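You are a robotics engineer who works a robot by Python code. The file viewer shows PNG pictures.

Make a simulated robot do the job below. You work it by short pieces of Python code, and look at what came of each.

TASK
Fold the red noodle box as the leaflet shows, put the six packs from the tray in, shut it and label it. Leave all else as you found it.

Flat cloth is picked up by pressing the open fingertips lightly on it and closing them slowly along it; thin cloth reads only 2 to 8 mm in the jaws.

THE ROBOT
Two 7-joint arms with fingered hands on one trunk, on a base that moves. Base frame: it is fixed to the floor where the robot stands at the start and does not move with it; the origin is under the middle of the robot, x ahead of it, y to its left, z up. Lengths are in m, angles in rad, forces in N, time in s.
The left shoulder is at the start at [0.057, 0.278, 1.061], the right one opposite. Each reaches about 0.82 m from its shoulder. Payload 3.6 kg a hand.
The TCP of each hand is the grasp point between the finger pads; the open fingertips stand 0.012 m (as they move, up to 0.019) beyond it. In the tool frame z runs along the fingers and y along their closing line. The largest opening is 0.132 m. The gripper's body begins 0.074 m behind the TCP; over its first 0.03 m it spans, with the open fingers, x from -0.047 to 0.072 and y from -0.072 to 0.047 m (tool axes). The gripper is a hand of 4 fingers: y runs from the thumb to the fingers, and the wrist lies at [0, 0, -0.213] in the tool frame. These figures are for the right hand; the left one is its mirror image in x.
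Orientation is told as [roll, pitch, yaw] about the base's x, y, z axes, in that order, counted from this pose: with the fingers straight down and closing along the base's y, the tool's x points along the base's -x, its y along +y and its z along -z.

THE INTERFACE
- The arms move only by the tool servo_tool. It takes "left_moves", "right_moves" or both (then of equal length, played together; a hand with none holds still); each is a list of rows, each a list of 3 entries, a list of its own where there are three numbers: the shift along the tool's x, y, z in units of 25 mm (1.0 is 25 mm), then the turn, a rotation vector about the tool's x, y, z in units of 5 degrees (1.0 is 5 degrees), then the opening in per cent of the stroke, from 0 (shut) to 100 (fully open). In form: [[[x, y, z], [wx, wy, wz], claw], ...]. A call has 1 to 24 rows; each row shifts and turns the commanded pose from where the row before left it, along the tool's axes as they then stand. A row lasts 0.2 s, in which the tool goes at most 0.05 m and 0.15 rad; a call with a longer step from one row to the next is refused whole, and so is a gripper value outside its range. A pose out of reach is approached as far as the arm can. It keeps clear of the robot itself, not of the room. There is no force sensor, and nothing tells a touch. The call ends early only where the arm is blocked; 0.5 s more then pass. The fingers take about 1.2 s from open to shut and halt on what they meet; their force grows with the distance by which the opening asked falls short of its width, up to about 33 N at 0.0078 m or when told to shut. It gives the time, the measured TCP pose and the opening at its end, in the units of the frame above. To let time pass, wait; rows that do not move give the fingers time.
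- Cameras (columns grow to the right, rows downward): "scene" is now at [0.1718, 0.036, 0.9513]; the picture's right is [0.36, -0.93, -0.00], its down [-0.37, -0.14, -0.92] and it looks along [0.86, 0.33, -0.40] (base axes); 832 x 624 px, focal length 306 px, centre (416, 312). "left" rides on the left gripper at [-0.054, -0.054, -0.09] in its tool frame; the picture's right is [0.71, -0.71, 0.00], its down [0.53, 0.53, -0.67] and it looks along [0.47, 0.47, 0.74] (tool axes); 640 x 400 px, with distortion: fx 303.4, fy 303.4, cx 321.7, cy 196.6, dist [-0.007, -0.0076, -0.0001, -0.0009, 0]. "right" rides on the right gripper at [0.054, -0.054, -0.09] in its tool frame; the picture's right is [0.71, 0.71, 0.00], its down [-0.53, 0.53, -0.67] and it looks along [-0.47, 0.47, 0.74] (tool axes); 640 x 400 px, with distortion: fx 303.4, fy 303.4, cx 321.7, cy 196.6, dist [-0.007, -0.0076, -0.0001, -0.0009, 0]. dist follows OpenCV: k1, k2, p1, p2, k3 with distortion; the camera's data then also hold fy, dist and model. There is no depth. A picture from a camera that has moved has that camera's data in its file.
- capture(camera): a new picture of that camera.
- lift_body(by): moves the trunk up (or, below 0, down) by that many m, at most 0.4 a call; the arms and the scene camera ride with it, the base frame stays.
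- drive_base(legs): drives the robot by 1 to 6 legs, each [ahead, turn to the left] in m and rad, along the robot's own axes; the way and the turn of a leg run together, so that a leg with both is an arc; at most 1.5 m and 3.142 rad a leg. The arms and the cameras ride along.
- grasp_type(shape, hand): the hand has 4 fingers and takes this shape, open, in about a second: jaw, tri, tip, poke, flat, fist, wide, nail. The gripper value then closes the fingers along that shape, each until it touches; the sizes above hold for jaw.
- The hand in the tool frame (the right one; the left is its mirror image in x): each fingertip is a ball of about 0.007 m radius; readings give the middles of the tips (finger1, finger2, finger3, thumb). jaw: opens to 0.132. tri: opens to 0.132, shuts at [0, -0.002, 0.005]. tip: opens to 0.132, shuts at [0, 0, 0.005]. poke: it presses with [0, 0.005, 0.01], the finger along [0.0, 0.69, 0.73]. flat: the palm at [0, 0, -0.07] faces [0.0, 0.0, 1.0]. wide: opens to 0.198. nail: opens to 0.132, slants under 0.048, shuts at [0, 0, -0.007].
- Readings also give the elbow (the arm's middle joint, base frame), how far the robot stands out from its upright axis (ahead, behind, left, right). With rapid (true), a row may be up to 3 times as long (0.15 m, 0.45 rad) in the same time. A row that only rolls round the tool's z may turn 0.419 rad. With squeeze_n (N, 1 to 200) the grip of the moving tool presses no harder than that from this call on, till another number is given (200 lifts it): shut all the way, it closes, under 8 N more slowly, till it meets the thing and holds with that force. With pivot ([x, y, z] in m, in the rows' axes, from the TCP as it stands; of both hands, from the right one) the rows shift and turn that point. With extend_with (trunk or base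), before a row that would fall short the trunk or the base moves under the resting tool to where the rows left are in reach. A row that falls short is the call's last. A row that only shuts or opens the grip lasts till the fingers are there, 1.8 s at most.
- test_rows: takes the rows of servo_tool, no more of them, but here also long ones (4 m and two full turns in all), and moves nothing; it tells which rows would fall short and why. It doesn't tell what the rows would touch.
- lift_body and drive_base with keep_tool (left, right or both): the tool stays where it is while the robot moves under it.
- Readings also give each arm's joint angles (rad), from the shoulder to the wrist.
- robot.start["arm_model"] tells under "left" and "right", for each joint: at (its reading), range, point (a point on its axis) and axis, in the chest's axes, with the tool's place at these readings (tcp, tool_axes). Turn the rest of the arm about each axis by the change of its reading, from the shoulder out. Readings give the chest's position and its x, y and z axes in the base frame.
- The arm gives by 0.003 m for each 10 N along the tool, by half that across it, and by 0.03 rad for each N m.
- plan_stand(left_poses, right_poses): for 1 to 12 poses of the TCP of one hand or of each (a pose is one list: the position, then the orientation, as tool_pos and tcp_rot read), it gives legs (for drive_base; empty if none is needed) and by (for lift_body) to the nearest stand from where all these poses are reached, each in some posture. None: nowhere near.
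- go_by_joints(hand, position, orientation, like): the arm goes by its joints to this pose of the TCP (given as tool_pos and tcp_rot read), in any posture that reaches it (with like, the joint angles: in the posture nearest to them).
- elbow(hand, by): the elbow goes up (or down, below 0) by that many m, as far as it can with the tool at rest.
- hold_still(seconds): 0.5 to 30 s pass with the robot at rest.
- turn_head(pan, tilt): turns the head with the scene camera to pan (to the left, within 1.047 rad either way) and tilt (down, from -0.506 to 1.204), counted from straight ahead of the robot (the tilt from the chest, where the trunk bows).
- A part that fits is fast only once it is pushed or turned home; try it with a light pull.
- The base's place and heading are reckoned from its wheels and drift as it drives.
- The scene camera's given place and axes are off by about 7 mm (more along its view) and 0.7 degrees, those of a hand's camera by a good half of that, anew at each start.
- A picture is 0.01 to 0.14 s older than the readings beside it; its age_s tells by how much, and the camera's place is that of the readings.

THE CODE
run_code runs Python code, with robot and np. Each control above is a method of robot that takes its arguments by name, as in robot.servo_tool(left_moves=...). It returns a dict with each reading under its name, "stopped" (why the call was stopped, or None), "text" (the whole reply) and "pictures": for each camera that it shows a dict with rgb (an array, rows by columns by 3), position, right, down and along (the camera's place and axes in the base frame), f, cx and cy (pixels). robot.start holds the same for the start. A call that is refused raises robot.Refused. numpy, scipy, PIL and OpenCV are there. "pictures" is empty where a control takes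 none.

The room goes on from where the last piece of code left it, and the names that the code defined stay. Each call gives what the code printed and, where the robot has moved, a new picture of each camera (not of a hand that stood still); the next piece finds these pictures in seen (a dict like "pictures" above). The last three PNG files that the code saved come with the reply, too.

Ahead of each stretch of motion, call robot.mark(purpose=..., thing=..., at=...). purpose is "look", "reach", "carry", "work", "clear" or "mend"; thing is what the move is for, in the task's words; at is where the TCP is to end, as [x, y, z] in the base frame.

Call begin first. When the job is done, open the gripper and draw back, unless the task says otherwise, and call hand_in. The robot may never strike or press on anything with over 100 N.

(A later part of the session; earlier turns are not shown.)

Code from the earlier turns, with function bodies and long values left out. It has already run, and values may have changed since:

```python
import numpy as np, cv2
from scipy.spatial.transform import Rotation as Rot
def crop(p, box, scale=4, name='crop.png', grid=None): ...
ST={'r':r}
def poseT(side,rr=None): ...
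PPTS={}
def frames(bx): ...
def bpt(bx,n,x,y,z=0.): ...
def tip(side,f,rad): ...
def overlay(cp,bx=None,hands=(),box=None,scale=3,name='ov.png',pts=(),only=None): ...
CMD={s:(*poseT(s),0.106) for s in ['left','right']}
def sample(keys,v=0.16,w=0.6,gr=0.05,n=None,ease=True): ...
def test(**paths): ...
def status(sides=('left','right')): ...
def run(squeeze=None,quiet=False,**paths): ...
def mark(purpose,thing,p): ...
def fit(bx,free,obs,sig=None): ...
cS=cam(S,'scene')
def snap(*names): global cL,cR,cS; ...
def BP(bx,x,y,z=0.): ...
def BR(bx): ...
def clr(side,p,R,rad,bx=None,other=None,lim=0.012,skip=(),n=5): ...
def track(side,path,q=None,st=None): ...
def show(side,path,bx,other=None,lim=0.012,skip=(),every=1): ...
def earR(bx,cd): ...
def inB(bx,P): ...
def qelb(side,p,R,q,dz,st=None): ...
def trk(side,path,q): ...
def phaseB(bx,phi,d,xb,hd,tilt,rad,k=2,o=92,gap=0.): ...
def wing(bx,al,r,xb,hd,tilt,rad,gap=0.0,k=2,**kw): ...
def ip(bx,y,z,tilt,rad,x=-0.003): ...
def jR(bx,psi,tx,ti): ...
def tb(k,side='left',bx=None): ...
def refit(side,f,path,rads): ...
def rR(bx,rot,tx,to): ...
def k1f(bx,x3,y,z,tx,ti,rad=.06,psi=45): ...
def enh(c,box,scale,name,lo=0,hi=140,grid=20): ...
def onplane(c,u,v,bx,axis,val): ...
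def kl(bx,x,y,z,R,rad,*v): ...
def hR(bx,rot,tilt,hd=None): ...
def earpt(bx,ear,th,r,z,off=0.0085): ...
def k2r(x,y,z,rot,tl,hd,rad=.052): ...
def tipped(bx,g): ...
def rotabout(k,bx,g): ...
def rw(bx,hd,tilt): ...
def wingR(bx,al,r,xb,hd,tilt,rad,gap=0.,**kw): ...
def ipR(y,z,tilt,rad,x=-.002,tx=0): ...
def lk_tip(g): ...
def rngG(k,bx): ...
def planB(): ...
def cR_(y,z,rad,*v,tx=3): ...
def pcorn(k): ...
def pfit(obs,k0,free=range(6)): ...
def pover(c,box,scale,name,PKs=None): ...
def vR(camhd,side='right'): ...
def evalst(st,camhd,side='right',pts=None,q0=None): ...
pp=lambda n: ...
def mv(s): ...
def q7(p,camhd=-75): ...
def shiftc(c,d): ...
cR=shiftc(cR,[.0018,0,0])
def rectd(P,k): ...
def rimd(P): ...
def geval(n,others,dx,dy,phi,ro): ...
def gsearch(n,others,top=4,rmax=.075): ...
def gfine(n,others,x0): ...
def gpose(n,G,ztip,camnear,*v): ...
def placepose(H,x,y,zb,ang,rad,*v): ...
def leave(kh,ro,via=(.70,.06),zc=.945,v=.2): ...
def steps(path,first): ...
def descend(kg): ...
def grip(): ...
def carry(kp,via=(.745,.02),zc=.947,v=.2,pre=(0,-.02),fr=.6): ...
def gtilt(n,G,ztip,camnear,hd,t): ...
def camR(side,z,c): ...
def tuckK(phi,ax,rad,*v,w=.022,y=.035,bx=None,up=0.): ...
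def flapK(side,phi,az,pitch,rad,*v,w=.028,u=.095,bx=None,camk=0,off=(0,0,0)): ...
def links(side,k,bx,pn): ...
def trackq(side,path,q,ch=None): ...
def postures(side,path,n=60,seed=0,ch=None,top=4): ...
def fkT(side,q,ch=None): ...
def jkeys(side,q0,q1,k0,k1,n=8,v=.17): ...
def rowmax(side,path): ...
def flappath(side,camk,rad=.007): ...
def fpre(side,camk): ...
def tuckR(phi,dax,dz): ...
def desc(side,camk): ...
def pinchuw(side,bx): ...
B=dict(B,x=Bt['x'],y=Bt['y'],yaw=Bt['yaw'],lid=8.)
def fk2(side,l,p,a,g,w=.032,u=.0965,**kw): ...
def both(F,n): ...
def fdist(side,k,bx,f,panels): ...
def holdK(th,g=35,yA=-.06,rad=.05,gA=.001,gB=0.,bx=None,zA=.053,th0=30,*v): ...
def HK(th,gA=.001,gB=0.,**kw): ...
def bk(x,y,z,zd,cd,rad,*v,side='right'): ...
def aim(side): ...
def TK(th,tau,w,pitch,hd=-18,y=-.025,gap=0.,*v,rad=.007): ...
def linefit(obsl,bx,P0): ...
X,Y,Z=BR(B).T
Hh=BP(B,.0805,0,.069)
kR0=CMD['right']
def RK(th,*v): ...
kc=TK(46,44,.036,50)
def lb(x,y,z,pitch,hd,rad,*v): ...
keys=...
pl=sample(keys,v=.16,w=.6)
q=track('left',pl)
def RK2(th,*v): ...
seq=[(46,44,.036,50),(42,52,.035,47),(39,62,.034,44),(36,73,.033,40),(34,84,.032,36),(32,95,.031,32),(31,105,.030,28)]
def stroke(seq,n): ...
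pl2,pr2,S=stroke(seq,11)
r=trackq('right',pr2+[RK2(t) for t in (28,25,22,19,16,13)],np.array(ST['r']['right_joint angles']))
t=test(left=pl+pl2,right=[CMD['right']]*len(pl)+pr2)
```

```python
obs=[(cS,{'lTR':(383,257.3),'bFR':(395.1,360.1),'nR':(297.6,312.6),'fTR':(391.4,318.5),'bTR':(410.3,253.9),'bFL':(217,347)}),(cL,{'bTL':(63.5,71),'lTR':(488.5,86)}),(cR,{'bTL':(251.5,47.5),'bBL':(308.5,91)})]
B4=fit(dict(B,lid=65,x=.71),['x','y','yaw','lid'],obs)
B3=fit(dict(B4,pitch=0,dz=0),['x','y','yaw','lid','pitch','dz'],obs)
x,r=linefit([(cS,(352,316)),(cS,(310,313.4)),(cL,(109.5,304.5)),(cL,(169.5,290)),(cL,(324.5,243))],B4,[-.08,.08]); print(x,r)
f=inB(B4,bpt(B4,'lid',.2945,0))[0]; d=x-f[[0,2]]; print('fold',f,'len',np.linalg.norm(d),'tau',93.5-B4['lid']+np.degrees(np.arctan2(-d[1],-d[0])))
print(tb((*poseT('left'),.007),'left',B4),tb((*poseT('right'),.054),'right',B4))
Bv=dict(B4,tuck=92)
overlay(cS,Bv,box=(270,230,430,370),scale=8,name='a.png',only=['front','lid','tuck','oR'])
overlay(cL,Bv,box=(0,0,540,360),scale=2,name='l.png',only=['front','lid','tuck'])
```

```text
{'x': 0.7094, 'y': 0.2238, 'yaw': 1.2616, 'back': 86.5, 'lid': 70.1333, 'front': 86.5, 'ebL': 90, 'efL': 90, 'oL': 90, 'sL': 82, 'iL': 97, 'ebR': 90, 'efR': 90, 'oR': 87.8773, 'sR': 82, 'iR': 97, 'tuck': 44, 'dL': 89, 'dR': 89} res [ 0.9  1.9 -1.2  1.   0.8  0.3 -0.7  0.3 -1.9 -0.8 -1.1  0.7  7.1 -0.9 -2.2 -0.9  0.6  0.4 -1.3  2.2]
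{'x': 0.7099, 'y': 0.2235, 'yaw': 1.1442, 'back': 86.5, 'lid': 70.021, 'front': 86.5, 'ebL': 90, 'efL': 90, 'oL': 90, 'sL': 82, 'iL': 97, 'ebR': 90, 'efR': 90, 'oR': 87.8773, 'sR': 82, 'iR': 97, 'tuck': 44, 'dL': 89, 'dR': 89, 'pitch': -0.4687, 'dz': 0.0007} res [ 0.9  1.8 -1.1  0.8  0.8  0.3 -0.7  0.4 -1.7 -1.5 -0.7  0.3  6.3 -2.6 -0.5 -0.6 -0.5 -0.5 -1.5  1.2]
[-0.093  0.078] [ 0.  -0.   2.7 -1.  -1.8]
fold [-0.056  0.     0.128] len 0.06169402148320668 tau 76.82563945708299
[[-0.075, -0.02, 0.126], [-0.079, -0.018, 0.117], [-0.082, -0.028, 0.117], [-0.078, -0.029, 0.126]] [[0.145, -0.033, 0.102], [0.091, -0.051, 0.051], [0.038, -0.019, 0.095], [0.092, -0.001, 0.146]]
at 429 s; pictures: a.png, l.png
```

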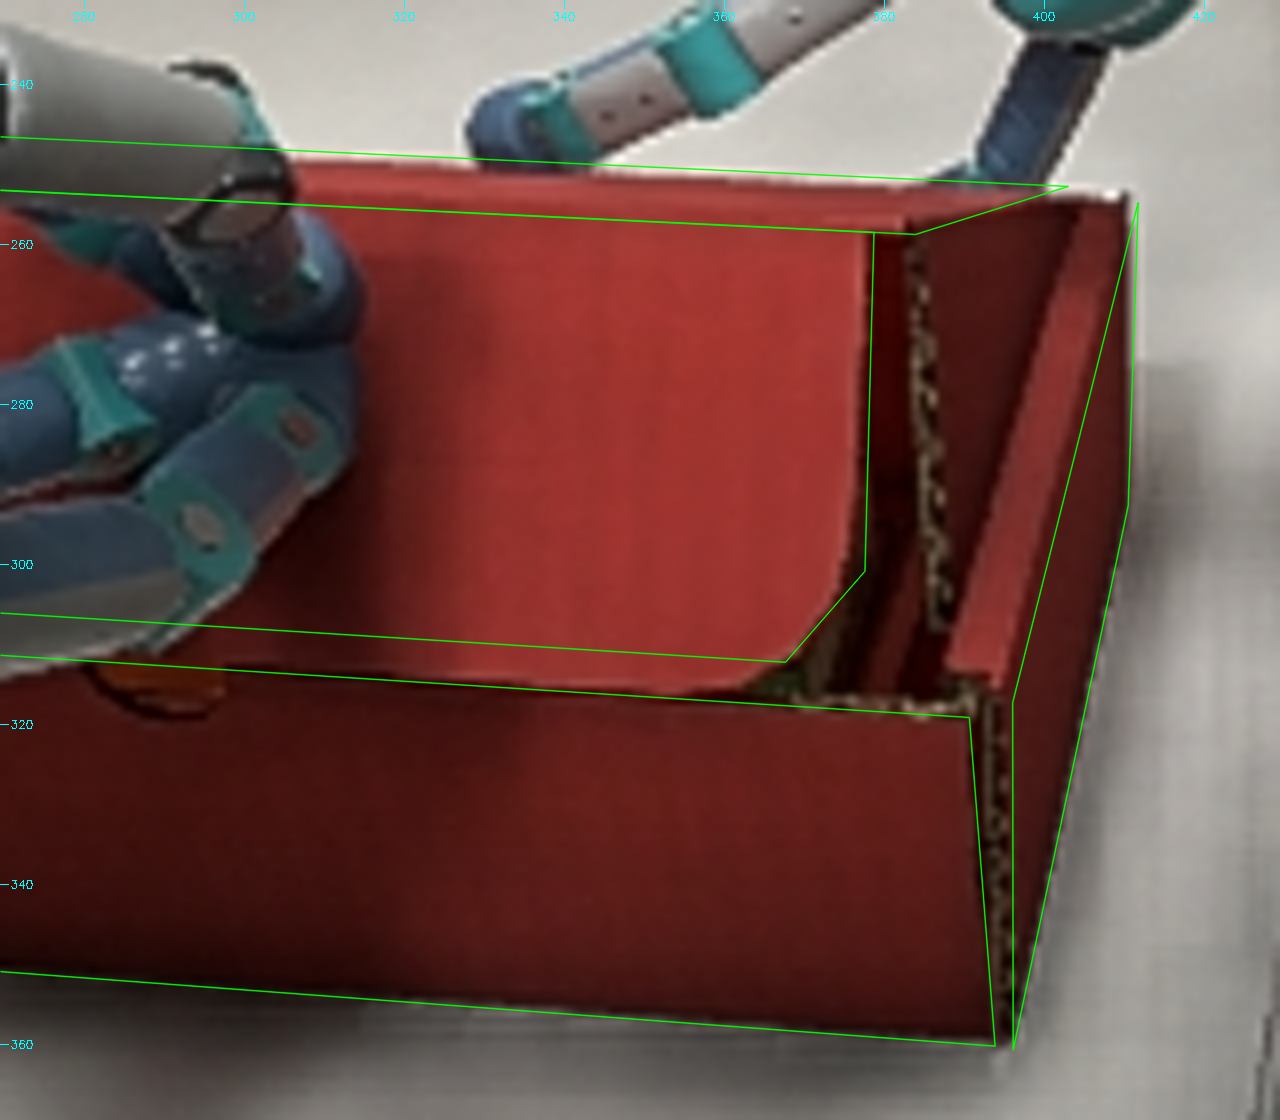

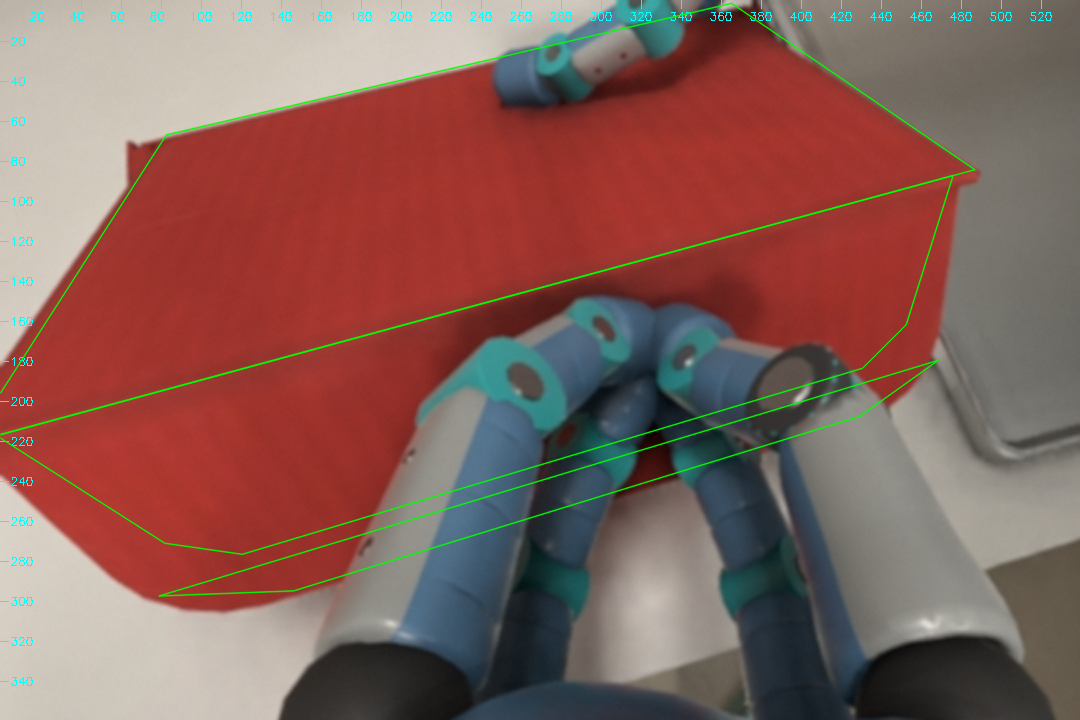

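```python
B.update(x=.7094,y=.2238,yaw=1.25,lid=70.1,tuck=77); X,Y,Z=BR(B).T
kL0=CMD['left']; kR1=CMD['right']; B0=dict(B)
pm,Rm=poseT('left'); low=np.mean([pm+Rm@tip('left',f,.006) for f in('f2','f3')],0)
Rn,tn=frames(B0)['tuck']; loc=Rn.T@(low-tn); print(loc)
offc=np.mean([tip('left',f,.006) for f in('f2','f3')],0); lowc=kL0[0]+kL0[1]@offc
def LK(th,tau,dp,ex=0.,ez=0.):
    Rn,tn=frames(dict(B0,lid=93.5-th,tuck=tau))['tuck']; R=Rot.from_rotvec(Y*np.radians(dp)).as_matrix()@kL0[1]
    return (lowc+(Rn@loc+tn-low)+X*ex+Z*ez-R@offc,R,.007)
f2t=kR1[0]+kR1[1]@tip('right','f2',.054)
def RK3(d):
    Q=Rot.from_rotvec(Y*np.radians(d)).as_matrix(); return (f2t+Q@(kR1[0]-f2t),Q@kR1[1],.054)
S=[(25,78,0,0,2.5),(27,81,-1,.0003,5),(28.5,87,-4,.001,6.5),(28.7,94,-8,.002,7),(28.7,100,-11,.003,7),(28.7,103,-12,.0035,7)]
pl=[LK(*s[:4]) for s in S]; pr=[RK3(s[4]) for s in S]
for a,b,s in zip(pl,pr,S): bx=dict(B,lid=93.5-s[0],tuck=s[1]); print(inB(B,a[0]).round(4),round(np.degrees(np.arcsin(-a[1][2,2])),1),clr('left',*a,bx),'|',clr('right',*b,bx))
t=test(left=pl,right=pr); print(t[:40])
if t.startswith('every'):
    mark('work','tuck of the lid',pl[-1][0]); run(left=pl,right=pr)
```

```text
[ 0.317 -0.023 -0.014]
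[[-0.08  -0.024  0.126]] 28.0 f2t/tuck:1 f1t/lid:8 | f2p/lid:-10 f2p/back:-9 f2p/dR:2 f2p/iR:11 f2p/sR:11
[[-0.077 -0.024  0.13 ]] 27.0 f2t/tuck:0 f1t/lid:8 | f2p/lid:-9 f2p/back:-9 f2p/dR:3 f2p/iR:11 f2p/sR:11
[[-0.074 -0.024  0.132]] 24.2 f2t/tuck:-0 f1t/lid:7 | f2p/lid:-9 f2p/back:-9 f2p/dR:3 f2p/iR:11 f2p/sR:11
[[-0.072 -0.024  0.129]] 20.4 f2t/tuck:-1 f1t/lid:6 | f2p/lid:-9 f2p/back:-8 f2p/dR:3 f2p/iR:12 f2p/sR:12
[[-0.069 -0.024  0.127]] 17.5 f2t/tuck:-2 f1t/lid:5 | f2p/lid:-9 f2p/back:-8 f2p/dR:3 f2p/iR:12 f2p/sR:12
[[-0.068 -0.024  0.126]] 16.5 f1t/tuck:-2 f1t/lid:4 | f2p/lid:-9 f2p/back:-8 f2p/dR:3 f2p/iR:12 f2p/sR:12
every row is in reach
left fingertips at
left p [0.64  0.199 0.97 ] dev mm [-2.4  0.6  3.4] rot dev deg [0.08 0.08 0.54] open 0.0 elbow [0.181 0.348 0.954] q [ 0.36  0.21 -0.76  1.87  0.21 -0.67  2.49]
right p [0.806 0.195 0.941] dev mm [ 2.4 -3.4  1.7] rot dev deg [-0.07 -1.02  0.43] open 0.0945 elbow [ 0.721 -0.213  1.219] q [ 1.31  0.89 -1.82  1.44 -2.07 -0.17  0.54]
at 430 s; pictures: scene, right, left
```

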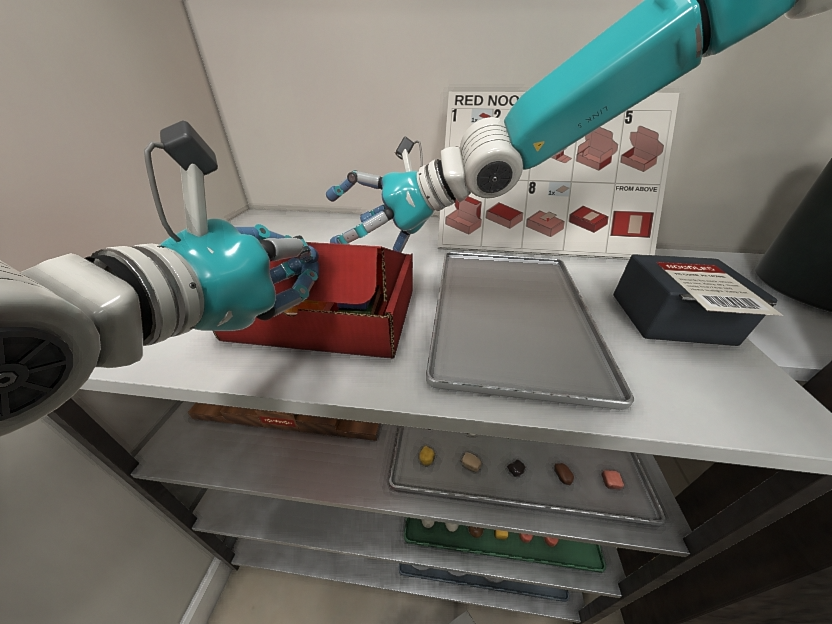

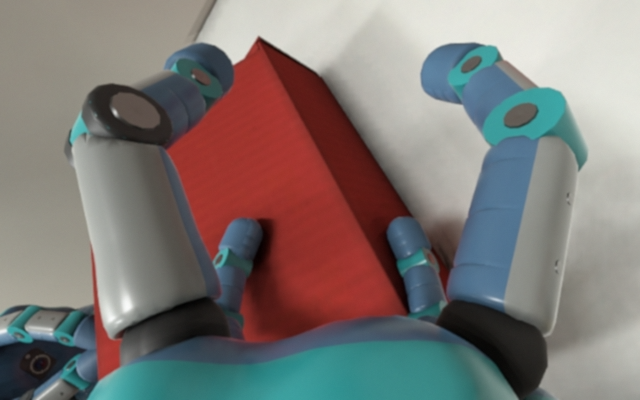

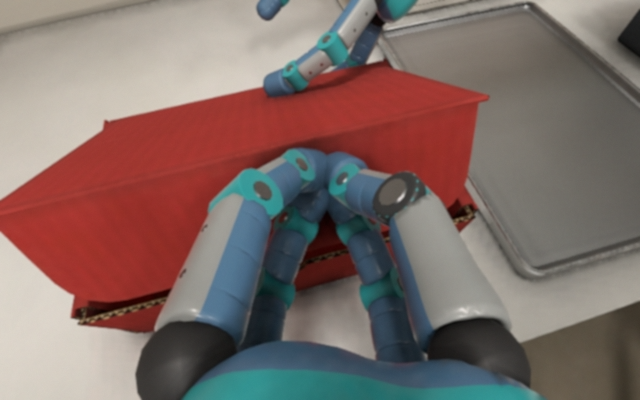

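```python
snap()
crop(cS,(270,230,430,370),8,'a.png',10)
crop(cL,(0,40,540,360),2,'l.png',20); crop(cR,(0,20,500,400),2,'r.png',20)
print(ST['r']['right_fingertips'],ST['r']['left_fingertips'])
```

```text
[[0.0534, 0.0002, 0.006], [-0.0001, 0.0544, 0.0047], [-0.0544, -0.0005, 0.0052], [-0.0004, -0.0528, 0.0061]] [[-0.0064, -0.0005, 0.0057], [0.0001, 0.0057, 0.0064], [0.0054, -0.0002, 0.0056], [0.0002, -0.0053, 0.0056]]
at 430 s; pictures: a.png, l.png, r.png
```

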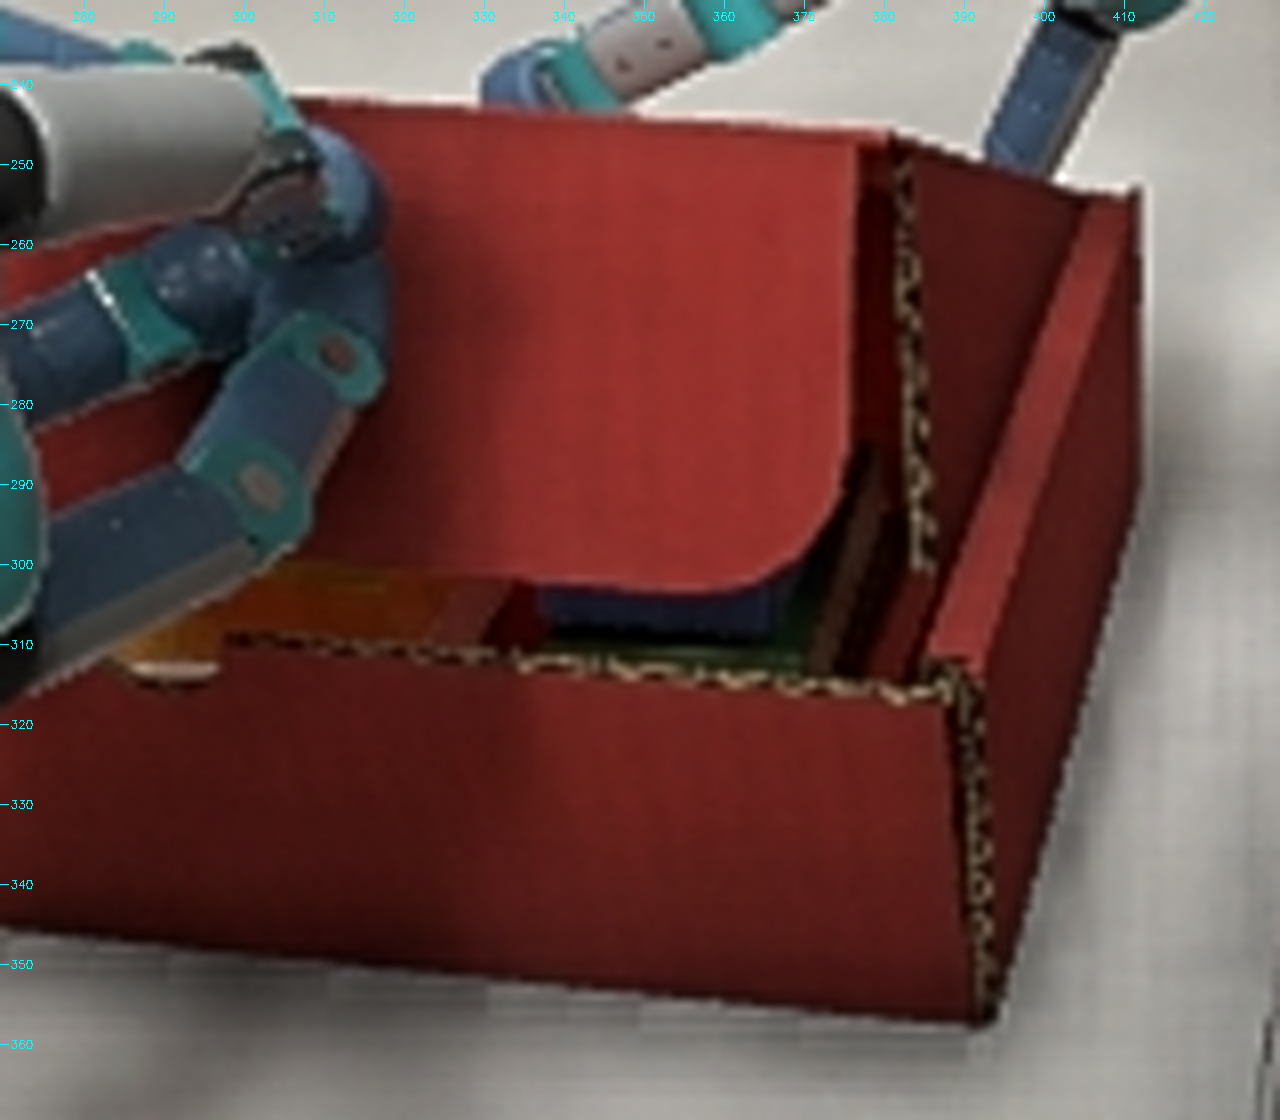

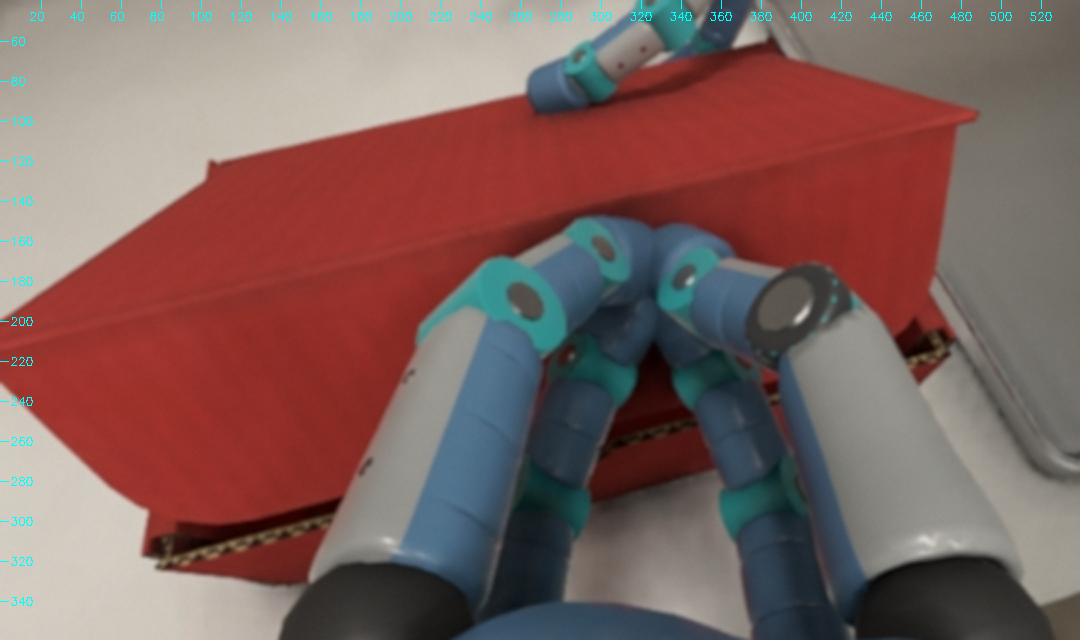

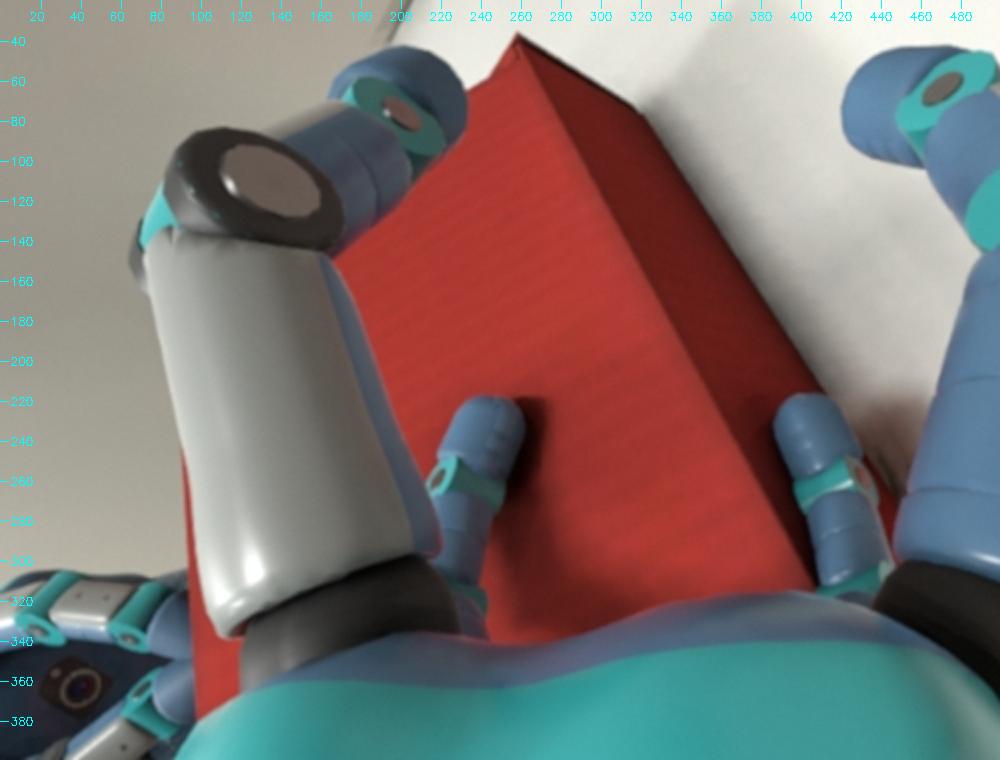

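```python
obs=[(cS,{'lTR':(380.8,246.1),'bFR':(392.6,357.6),'nR':(297.6,309.1),'fTR':(388.3,316.4),'bTR':(411.8,253.3),'bFL':(217,338)}),(cL,{'bTL':(105,120),'lTR':(488,97),'fTL':(79.5,322),'fTR':(473.5,212)}),(cR,{'bTL':(258.5,37),'bBL':(321,77)})]
B4=fit(dict(B,lid=65,x=.715,yaw=-2),['x','y','yaw','lid'],obs)
B3=fit(dict(B4,pitch=0,dz=0,roll=0),['x','y','yaw','lid','pitch','dz','roll'],obs)
for bx in (B4,B3):
    x,r=linefit([(cS,(354.5,303.5)),(cS,(319.5,300.5)),(cL,(109.5,302)),(cL,(169.5,288))],bx,[-.08,.08]); print('tuck edge',x,r)
    f=inB(bx,bpt(bx,'lid',.2945,0))[0]; d=x-f[[0,2]]; print('fold',f,'len',np.linalg.norm(d),'tau',93.5-bx['lid']+np.degrees(np.arctan2(-d[1],-d[0])))
    print('front top',linefit([(cS,(320,310.9)),(cS,(370,315.2)),(cL,(110,312.5)),(cL,(160,300.5)),(cL,(325,254.5))],bx,[-.08,.068]))
print(tb((*poseT('left'),.006),'left',B4),tb((*poseT('right'),.054),'right',B4))
```

```text
{'x': 0.7172, 'y': 0.2259, 'yaw': -0.2961, 'back': 86.5, 'lid': 66.9001, 'front': 86.5, 'ebL': 90, 'efL': 90, 'oL': 90, 'sL': 82, 'iL': 97, 'ebR': 90, 'efR': 90, 'oR': 87.8773, 'sR': 82, 'iR': 97, 'tuck': 77, 'dL': 89, 'dR': 89} res [ 1.   2.7 -1.3  0.5  0.1 -0.4 -0.5 -0.5 -2.9 -1.5  1.4  3.7  4.4 -0.6 -5.9 -0.6  0.3  1.4  2.8  0.8  0.9 -1.4 -1.2 -0. ]
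{'x': 0.7169, 'y': 0.2256, 'yaw': -0.3496, 'back': 86.5, 'lid': 66.9491, 'front': 86.5, 'ebL': 90, 'efL': 90, 'oL': 90, 'sL': 82, 'iL': 97, 'ebR': 90, 'efR': 90, 'oR': 87.8773, 'sR': 82, 'iR': 97, 'tuck': 77, 'dL': 89, 'dR': 89, 'pitch': 0.0748, 'dz': 0.0005, 'roll': 0.2335} res [ 1.7  2.9 -1.2  0.7  0.4 -0.6 -0.1 -0.3 -2.5 -1.3  1.2  3.3  4.6 -1.5 -3.9 -0.6 -0.1  0.9  4.   0.9  0.3 -1.4 -1.7  0. ]
tuck edge [-0.079  0.081] [-0.1  0.2  1.2 -1.2]
fold [-0.053 -0.     0.136] len 0.060859881406238346 tau 91.22250260455904
front top (array([-0.079,  0.066]), array([ 0.1, -0.1,  1.1, -0.6, -0.5]))
tuck edge [-0.079  0.081] [-0.1  0.1  1.1 -1.1]
fold [-0.052 -0.001  0.136] len 0.06099907262977545 tau 90.79840689003905
front top (array([-0.079,  0.066]), array([ 0. , -0. ,  0.9, -0.7, -0.2]))
[[-0.071, -0.024, 0.132], [-0.073, -0.023, 0.124], [-0.075, -0.032, 0.123], [-0.073, -0.033, 0.132]] [[0.143, -0.032, 0.095], [0.084, -0.052, 0.05], [0.036, -0.021, 0.1], [0.094, -0.0, 0.145]]
at 430 s; pictures: none, as the robot has not moved
```

```python
B.update(x=.7172,y=.2259,yaw=-.3,lid=66.9,tuck=91); X,Y,Z=BR(B).T
pc,Rc,_=CMD['left']; lc=pc+Rc@offc
def LM(dx,dz,dp,dy=0.):
    R=Rot.from_rotvec(Y*np.radians(dp)).as_matrix()@Rc; return (lc+X*dx+Z*dz+Y*dy-R@offc,R,.007)
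pl=[LM(.002,-.0003,-1),LM(.0045,-.0007,-2.5),LM(.006,-.001,-3.5)]
mark('work','tuck of the lid',pl[-1][0]); run(left=pl); status(['right'])
snap(); crop(cS,(270,230,430,370),8,'a.png',10); crop(cL,(0,40,540,360),2,'l.png',20)
```

```text
left p [0.645 0.2   0.969] dev mm [-3.1  1.2  3.5] rot dev deg [0.34 0.05 0.54] open 0.0 elbow [0.177 0.34  0.952] q [ 0.35  0.2  -0.76  1.83  0.19 -0.57  2.47]
right p [0.806 0.195 0.941] dev mm [ 2.9 -3.6  1.9] rot dev deg [-0.08 -1.13  0.54] open 0.0934 elbow [ 0.724 -0.214  1.217] q [ 1.31  0.89 -1.83  1.44 -2.07 -0.17  0.54]
at 432 s; pictures: scene, left, a.png, l.png
```

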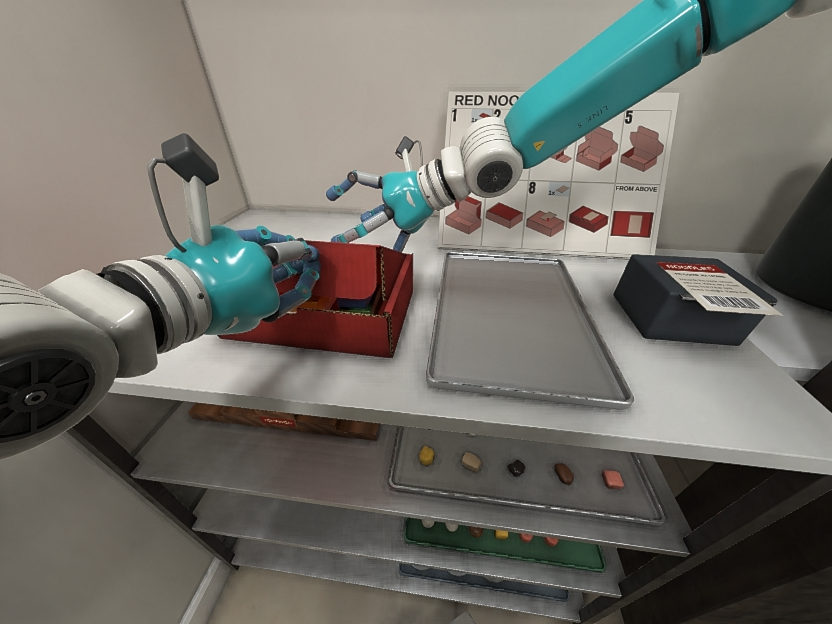

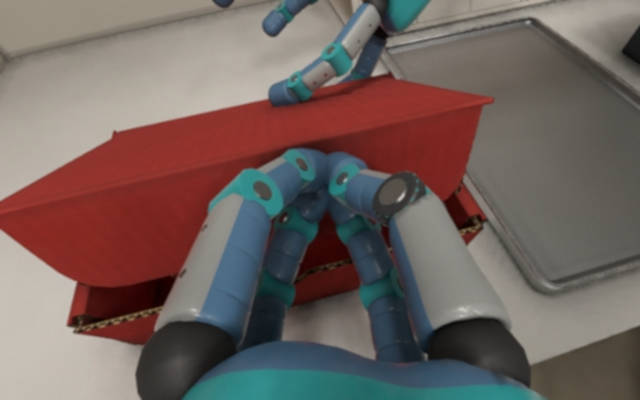

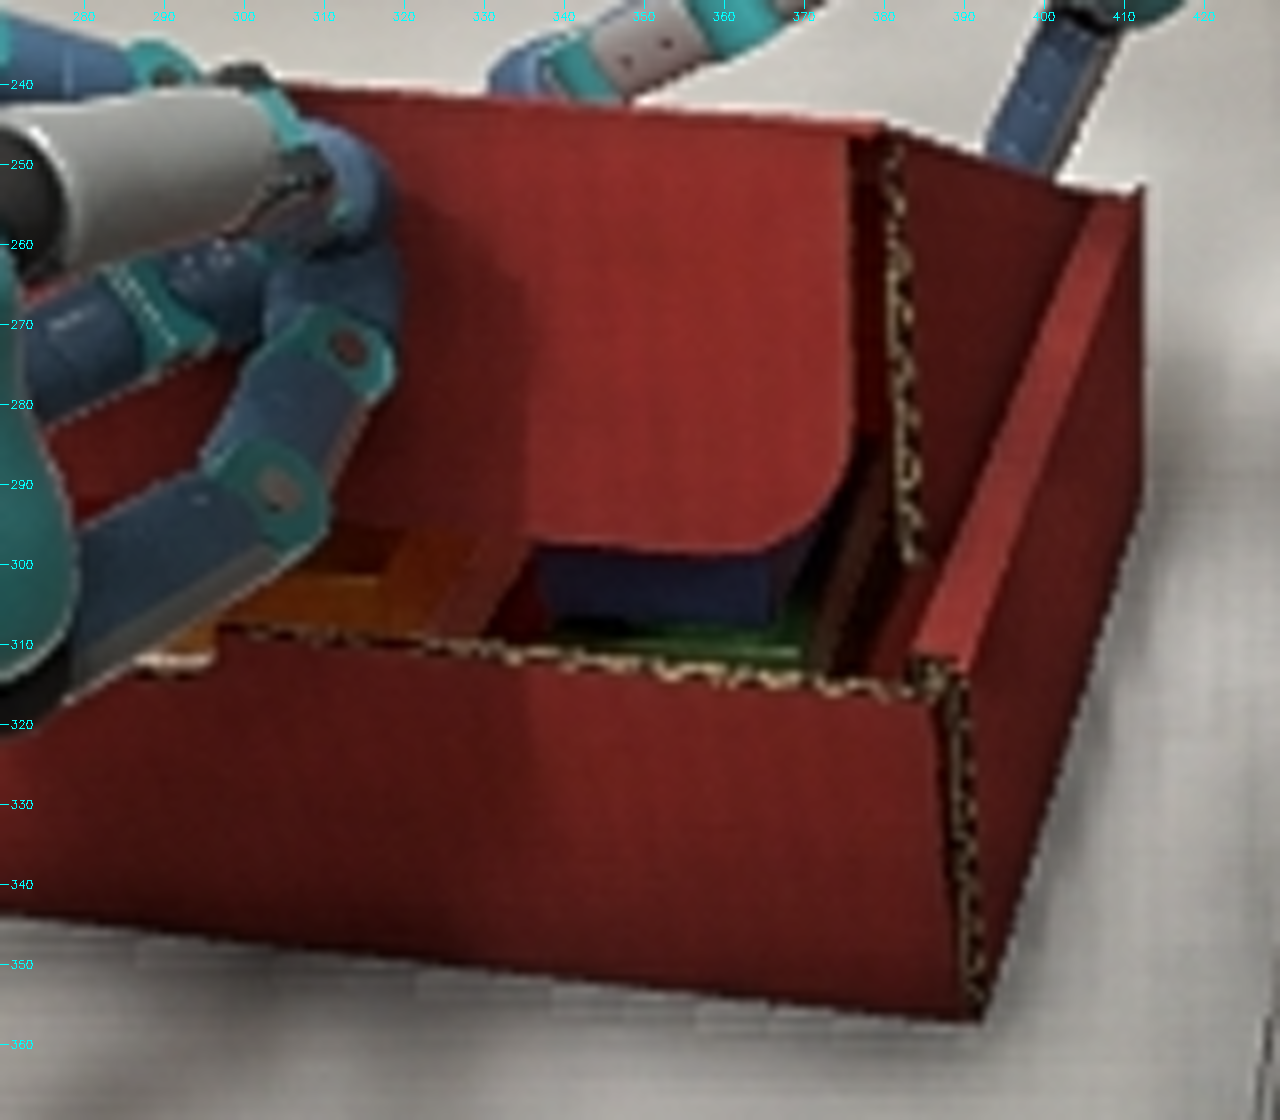

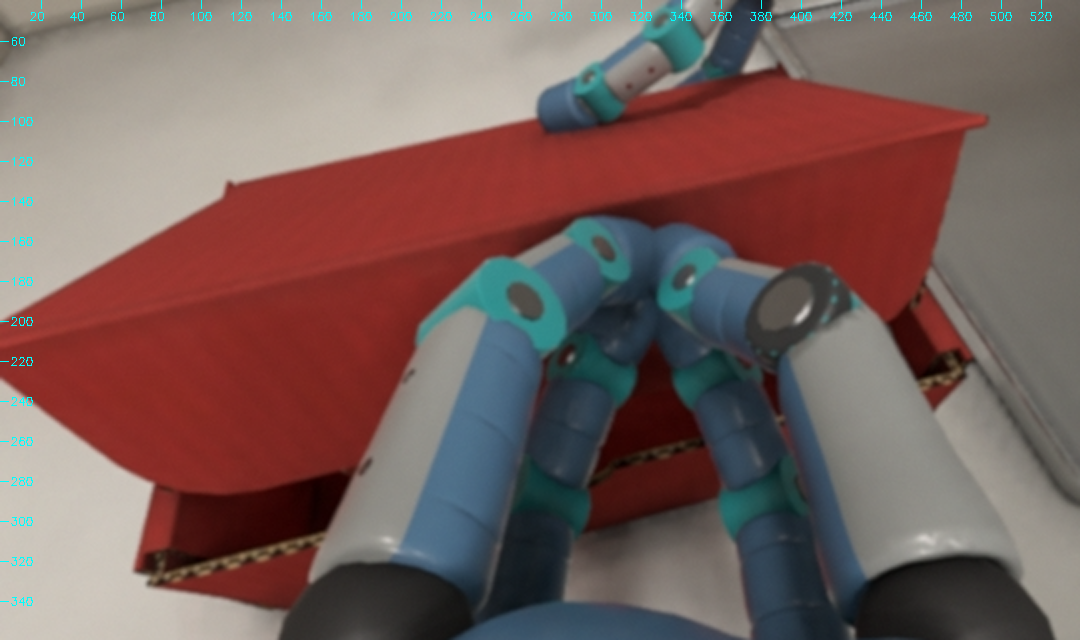

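```python
obs=[(cS,{'lTR':(380.1,245.1),'bFR':(392,357),'nR':(296.5,307.6),'fTR':(386.4,316),'bTR':(412.4,252.9),'bFL':(219,335)}),(cL,{'bTL':(114.5,131),'lTR':(493,99.5),'fTL':(74.5,330.5),'fTR':(482,223.5)})]
B4=fit(dict(B),['x','y','yaw','lid'],obs); bx=B4
x,r=linefit([(cS,(357,298.5)),(cS,(322,295.8)),(cL,(114.5,286.5)),(cL,(172,275.5))],bx,[-.08,.08]); print('tuck edge',x,r)
f=inB(bx,bpt(bx,'lid',.2945,0))[0]; d=x-f[[0,2]]; tau=93.5-bx['lid']+np.degrees(np.arctan2(-d[1],-d[0])); print('fold',f,'len',np.linalg.norm(d),'tau',tau)
print('front top',linefit([(cS,(330,310.9)),(cS,(370,314.8)),(cL,(110,321.5)),(cL,(155,310.5)),(cL,(325,266.5))],bx,[-.08,.068]))
B.update(x=B4['x'],y=B4['y'],yaw=B4['yaw'],lid=B4['lid'],tuck=tau); X,Y,Z=BR(B).T
kL0=CMD['left']; kR1=CMD['right']; B0=dict(B); th0=93.5-B['lid']
pm,Rm=poseT('left'); low=np.mean([pm+Rm@tip('left',f,.006) for f in('f2','f3')],0)
Rn,tn=frames(B0)['tuck']; loc=Rn.T@(low-tn); print(loc); lowc=kL0[0]+kL0[1]@offc
f2t=kR1[0]+kR1[1]@tip('right','f2',.054)
S=[(th0-1,tau,0,0,0,-1),(24,tau,1,0,0,-3),(21.5,tau,2.5,0,-.0005,-5.5),(19,tau,4,0,-.001,-8),(17,tau-1,5.5,0,-.001,-10),(16,tau-2,6.5,0,-.001,-11)]
pl=[LK(*s[:5]) for s in S]; pr=[RK3(s[5]) for s in S]
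dR_=poseT('right')[0]-CMD['right'][0]
for a,b,s in zip(pl,pr,S):
    bx=dict(B,lid=93.5-s[0],tuck=s[1]); print(inB(B,a[0]).round(4),round(np.degrees(np.arcsin(-a[1][2,2])),1),clr('left',*a,bx),'|',[round(fdist('right',(b[0]+dR_,b[1],b[2]),bx,f,p)*1000,1) for f,p in(('f3',['lid']),('f2',['back']))],inB(B,bpt(bx,'tuck',.3555,0,-.0012)).round(4))
print(test(left=pl,right=pr)[:40])
```

```text
{'x': 0.7197, 'y': 0.2266, 'yaw': -1.3575, 'back': 86.5, 'lid': 66.1773, 'front': 86.5, 'ebL': 90, 'efL': 90, 'oL': 90, 'sL': 82, 'iL': 97, 'ebR': 90, 'efR': 90, 'oR': 87.8773, 'sR': 82, 'iR': 97, 'tuck': 91, 'dL': 89, 'dR': 89} res [ 0.2  1.7 -2.5  0.8  0.2 -0.2 -0.6 -0.3 -3.  -1.1  0.1  4.3  3.9 -0.7 -8.1 -0.5  1.4  0.5  0.4  0.4]
tuck edge [-0.066  0.078] [ 0.2 -0.2  1.8 -1.8]
fold [-0.052 -0.     0.137] len 0.06140763842872231 tau 103.63057884230193
front top (array([-0.08 ,  0.067]), array([ 0.1, -0.1,  0.7,  0. , -0.7]))
[ 0.313 -0.029 -0.015]
[[-0.072 -0.029  0.122]] 13.1 f2t/tuck:0 f1t/lid:5 | [np.float64(-2.5), np.float64(-9.0)] [[-0.067 -0.     0.076]]
[[-0.074 -0.029  0.116]] 14.1 f1t/tuck:-0 f1t/lid:5 | [np.float64(-2.4), np.float64(-8.7)] [[-0.068 -0.     0.07 ]]
[[-0.076 -0.029  0.109]] 15.6 f1t/tuck:-1 f1t/lid:5 | [np.float64(-2.8), np.float64(-8.6)] [[-0.068 -0.     0.063]]
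[[-0.077 -0.029  0.101]] 17.0 f1t/tuck:-1 f1t/lid:4 | [np.float64(-3.2), np.float64(-8.6)] [[-0.067  0.     0.057]]
[[-0.078 -0.029  0.096]] 18.5 f1t/tuck:-2 f1t/lid:3 f2t/front:8 | [np.float64(-3.6), np.float64(-8.5)] [[-0.068  0.     0.052]]
[[-0.079 -0.029  0.094]] 19.5 f1t/tuck:-2 f1t/lid:3 f2t/front:6 | [np.float64(-3.7), np.float64(-8.5)] [[-0.068  0.     0.049]]
every row is in reach
left fingertips at
at 432 s; pictures: scene
```

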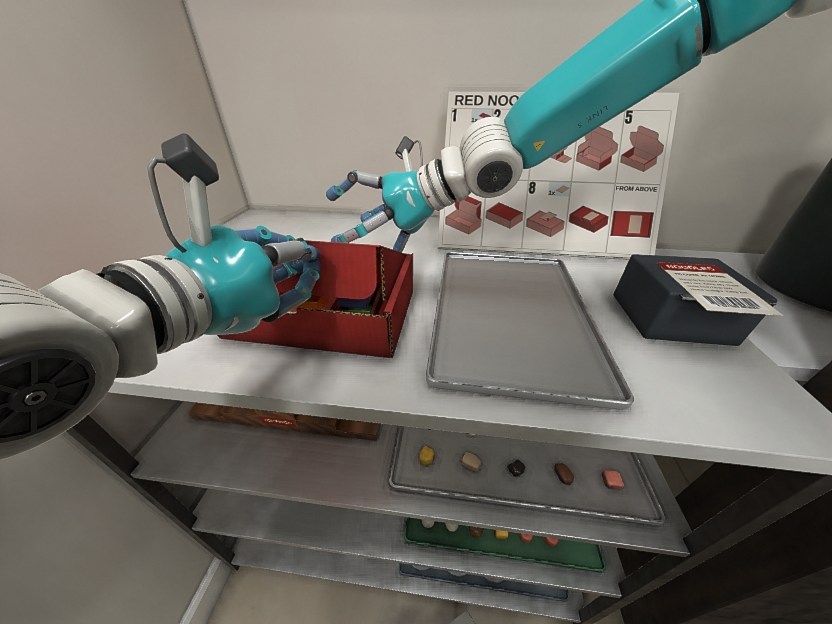

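```python
f2t=kR1[0]+kR1[1]@tip('right','f2',.054)+Z*.011-X*.004
pr=[RK3(s[5]) for s in S]
mark('work','lid of the red noodle box',pl[-1][0]); run(left=pl,right=pr); print(ST['r']['right_fingertips'])
snap(); crop(cS,(270,230,430,370),8,'a.png',10); crop(cL,(0,40,540,400),2,'l.png',20)
```

```text
left p [0.639 0.199 0.934] dev mm [-1.5  0.  -0.5] rot dev deg [0.01 0.31 0.18] open 0.0 elbow [0.177 0.349 0.954] q [ 0.36  0.22 -0.79  1.8   0.23 -0.64  2.5 ]
right p [0.799 0.196 0.943] dev mm [ 3.1 -2.7  3. ] rot dev deg [ 0.6  -0.85  0.15] open 0.093 elbow [ 0.703 -0.254  1.145] q [ 0.96  0.9  -1.3   1.56 -2.26  0.15  0.26]
[[0.0534, 0.0002, 0.006], [0.0011, 0.0526, 0.0054], [-0.0527, -0.0003, 0.005], [-0.0004, -0.0528, 0.0061]]
at 433 s; pictures: scene, right, left, a.png, l.png
```

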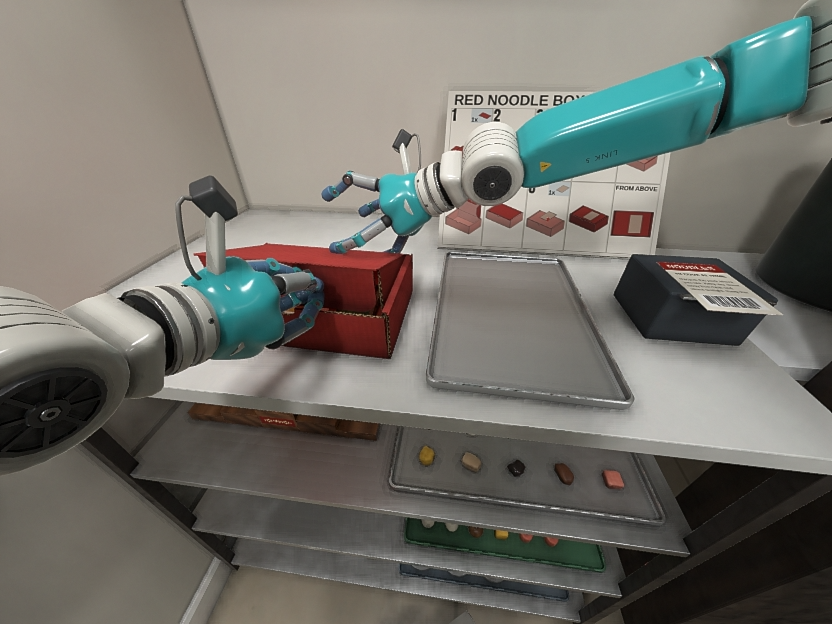

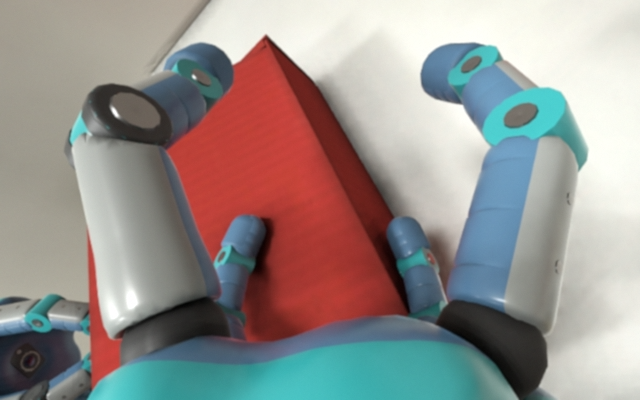

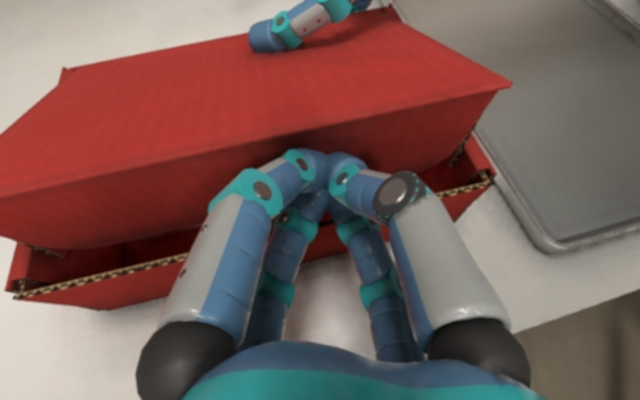

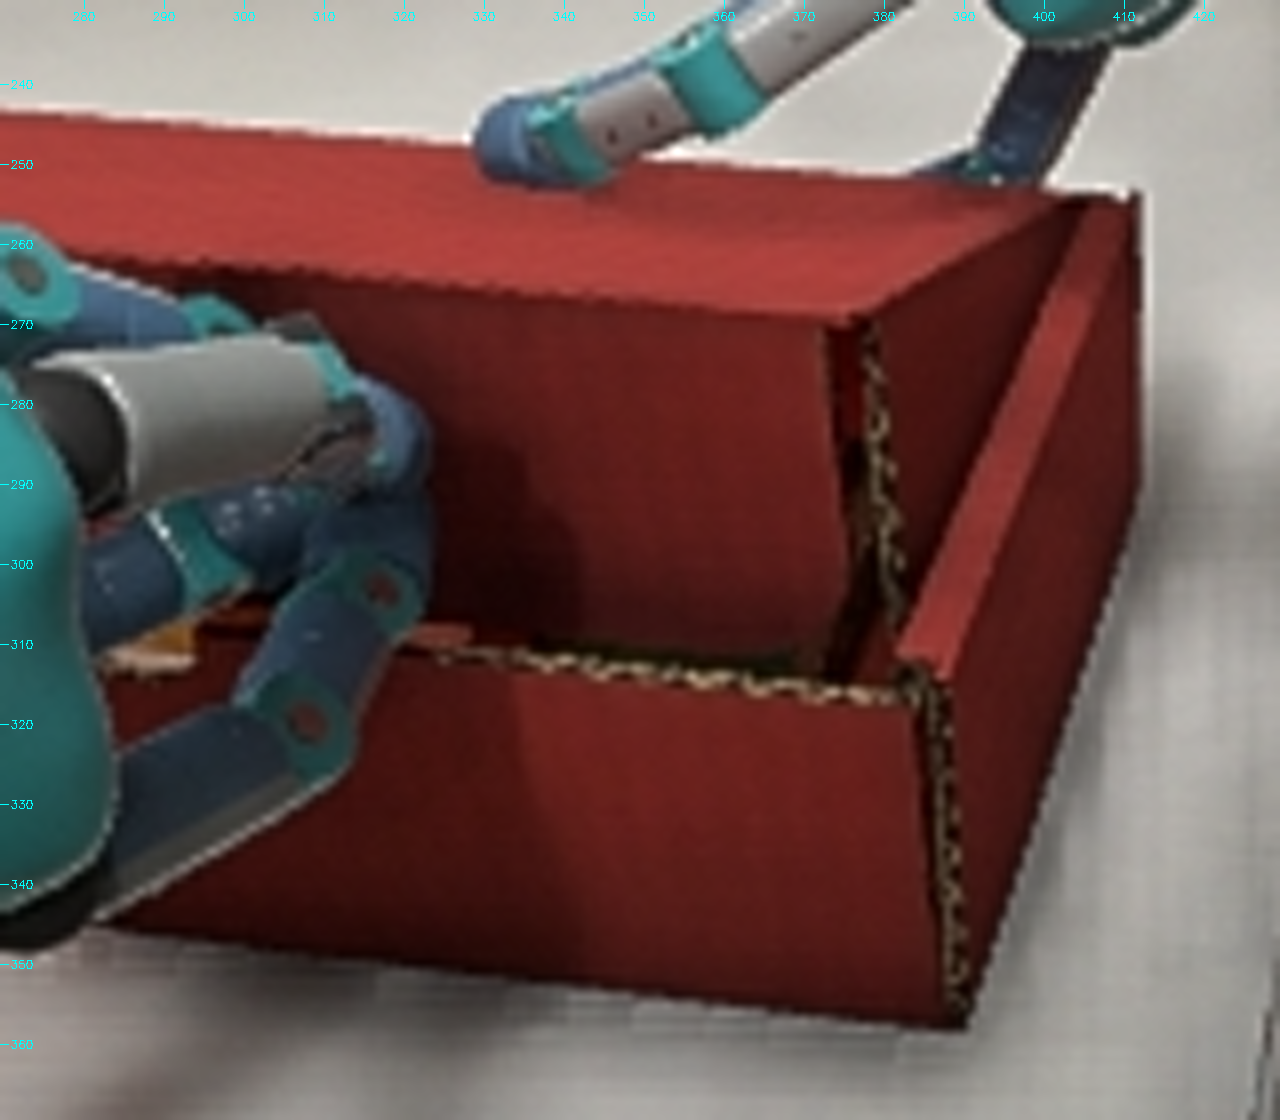

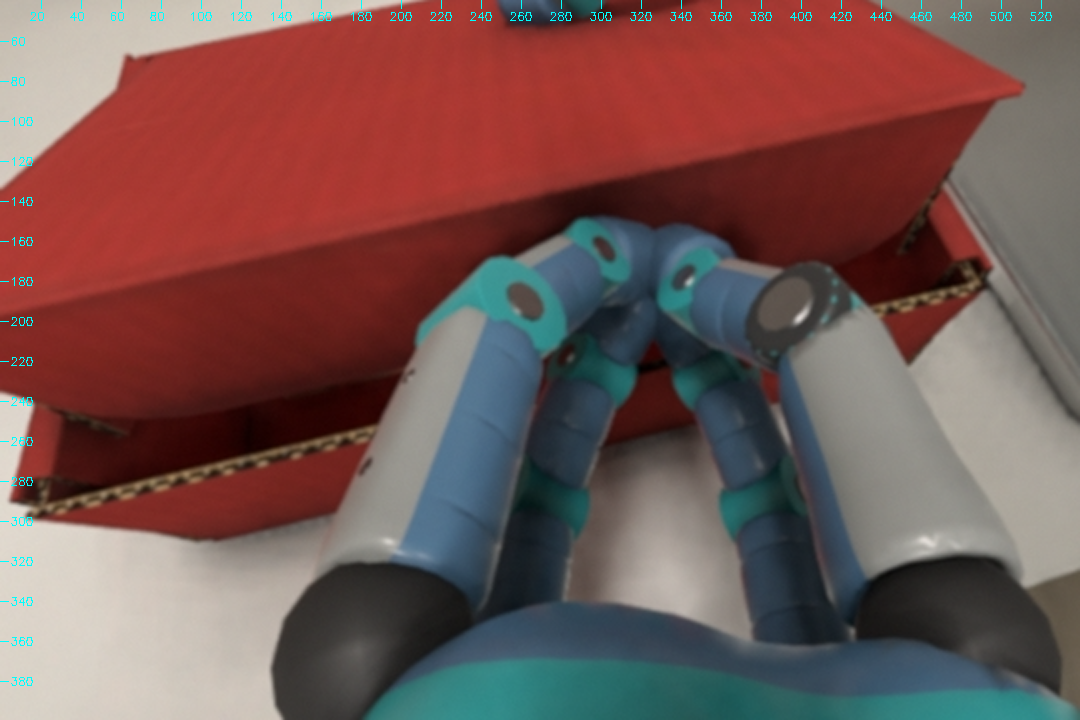

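```python
obs=[(cS,{'lTR':(377.8,268.8),'bFR':(390,358),'fTR':(384,316.5),'bTR':(411.8,253.5)}),(cL,{'bTL':(63,67.5),'lTR':(511,84),'fTL':(14,296.5),'fTR':(492,180),'bFL':(100,309.5)})]
B4=fit(dict(B,lid=76),['x','y','yaw','lid'],obs)
x,r=linefit([(cS,(357,310.3)),(cS,(335,308.3)),(cL,(80,248.5)),(cL,(172,231.5))],B4,[-.06,.06]); print('tuck edge',x,r)
B.update(x=B4['x'],y=B4['y'],yaw=B4['yaw'],lid=B4['lid'],tuck=105); X,Y,Z=BR(B).T
pc,Rc,_=CMD['left']; lc=pc+Rc@offc; print(inB(B,lc))
def LB(x,z,pitch,*v,y=None):
    R=Rot.from_rotvec(Y*(np.radians(pitch)-np.arcsin(-Rc[2,2]))).as_matrix()@Rc; return (BP(B,x,inB(B,lc)[0,1] if y is None else y,z)-R@offc,R,.007,*v)
l0=inB(B,lc)[0]
keys=[CMD['left'],LB(l0[0]-.016,l0[2]+.001,21,.05),LB(-.092,.118,32),LB(-.078,.138,42),LB(-.052,.134,48)]
pl=sample(keys,v=.12)
kR1=CMD['right']; f2t=BP(B,.086,-.06,.066)
pr=[RK3(d) for d in (-2,-4.5,-7,-8.5,-9)]
show('left',pl,dict(B,tuck=92),other=('right',*pr[-1]),lim=.012); print(len(pl),rowmax('left',pl))
t=test(left=pl,right=pr+[pr[-1]]*(len(pl)-len(pr))); print(t[:40]); track('right',pr)
```

```text
{'x': 0.7172, 'y': 0.2276, 'yaw': -2.1561, 'back': 86.5, 'lid': 75.5976, 'front': 86.5, 'ebL': 90, 'efL': 90, 'oL': 90, 'sL': 82, 'iL': 97, 'ebR': 90, 'efR': 90, 'oR': 87.8773, 'sR': 82, 'iR': 97, 'tuck': np.float64(103.63057884230193), 'dL': 89, 'dR': 89} res [-0.8  2.8 -2.9  2.  -1.   1.1 -2.8 -0.7  5.2 -1.5 -9.7 -0.9  0.   0.1  1.  -0.5 10.6  4.5]
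tuck edge [-0.06   0.059] [ 0.1 -0.1  2.4 -2.4]
[[-0.073 -0.032  0.088]]
  0 [0.633 0.199 0.935] f1t/tuck:-1 f2t/front:8 f1t/lid:10
  1 [0.625 0.2   0.936] f1t/tuck:7 f2t/front:12
  6 [0.664 0.198 0.982] f2t/tuck:9 f2t/lid:9
7 (np.float64(0.021), np.float64(0.119))
every row is in reach
left fingertips at
right rows 5 elbow y -0.261..-0.254 z min 1.10 margin 0.34 (joint 5 row 4) err 0.0001 q end [ 0.81  0.83 -1.1   1.6  -2.53  0.29  0.23] max dq 0.08
at 433 s; pictures: scene
```

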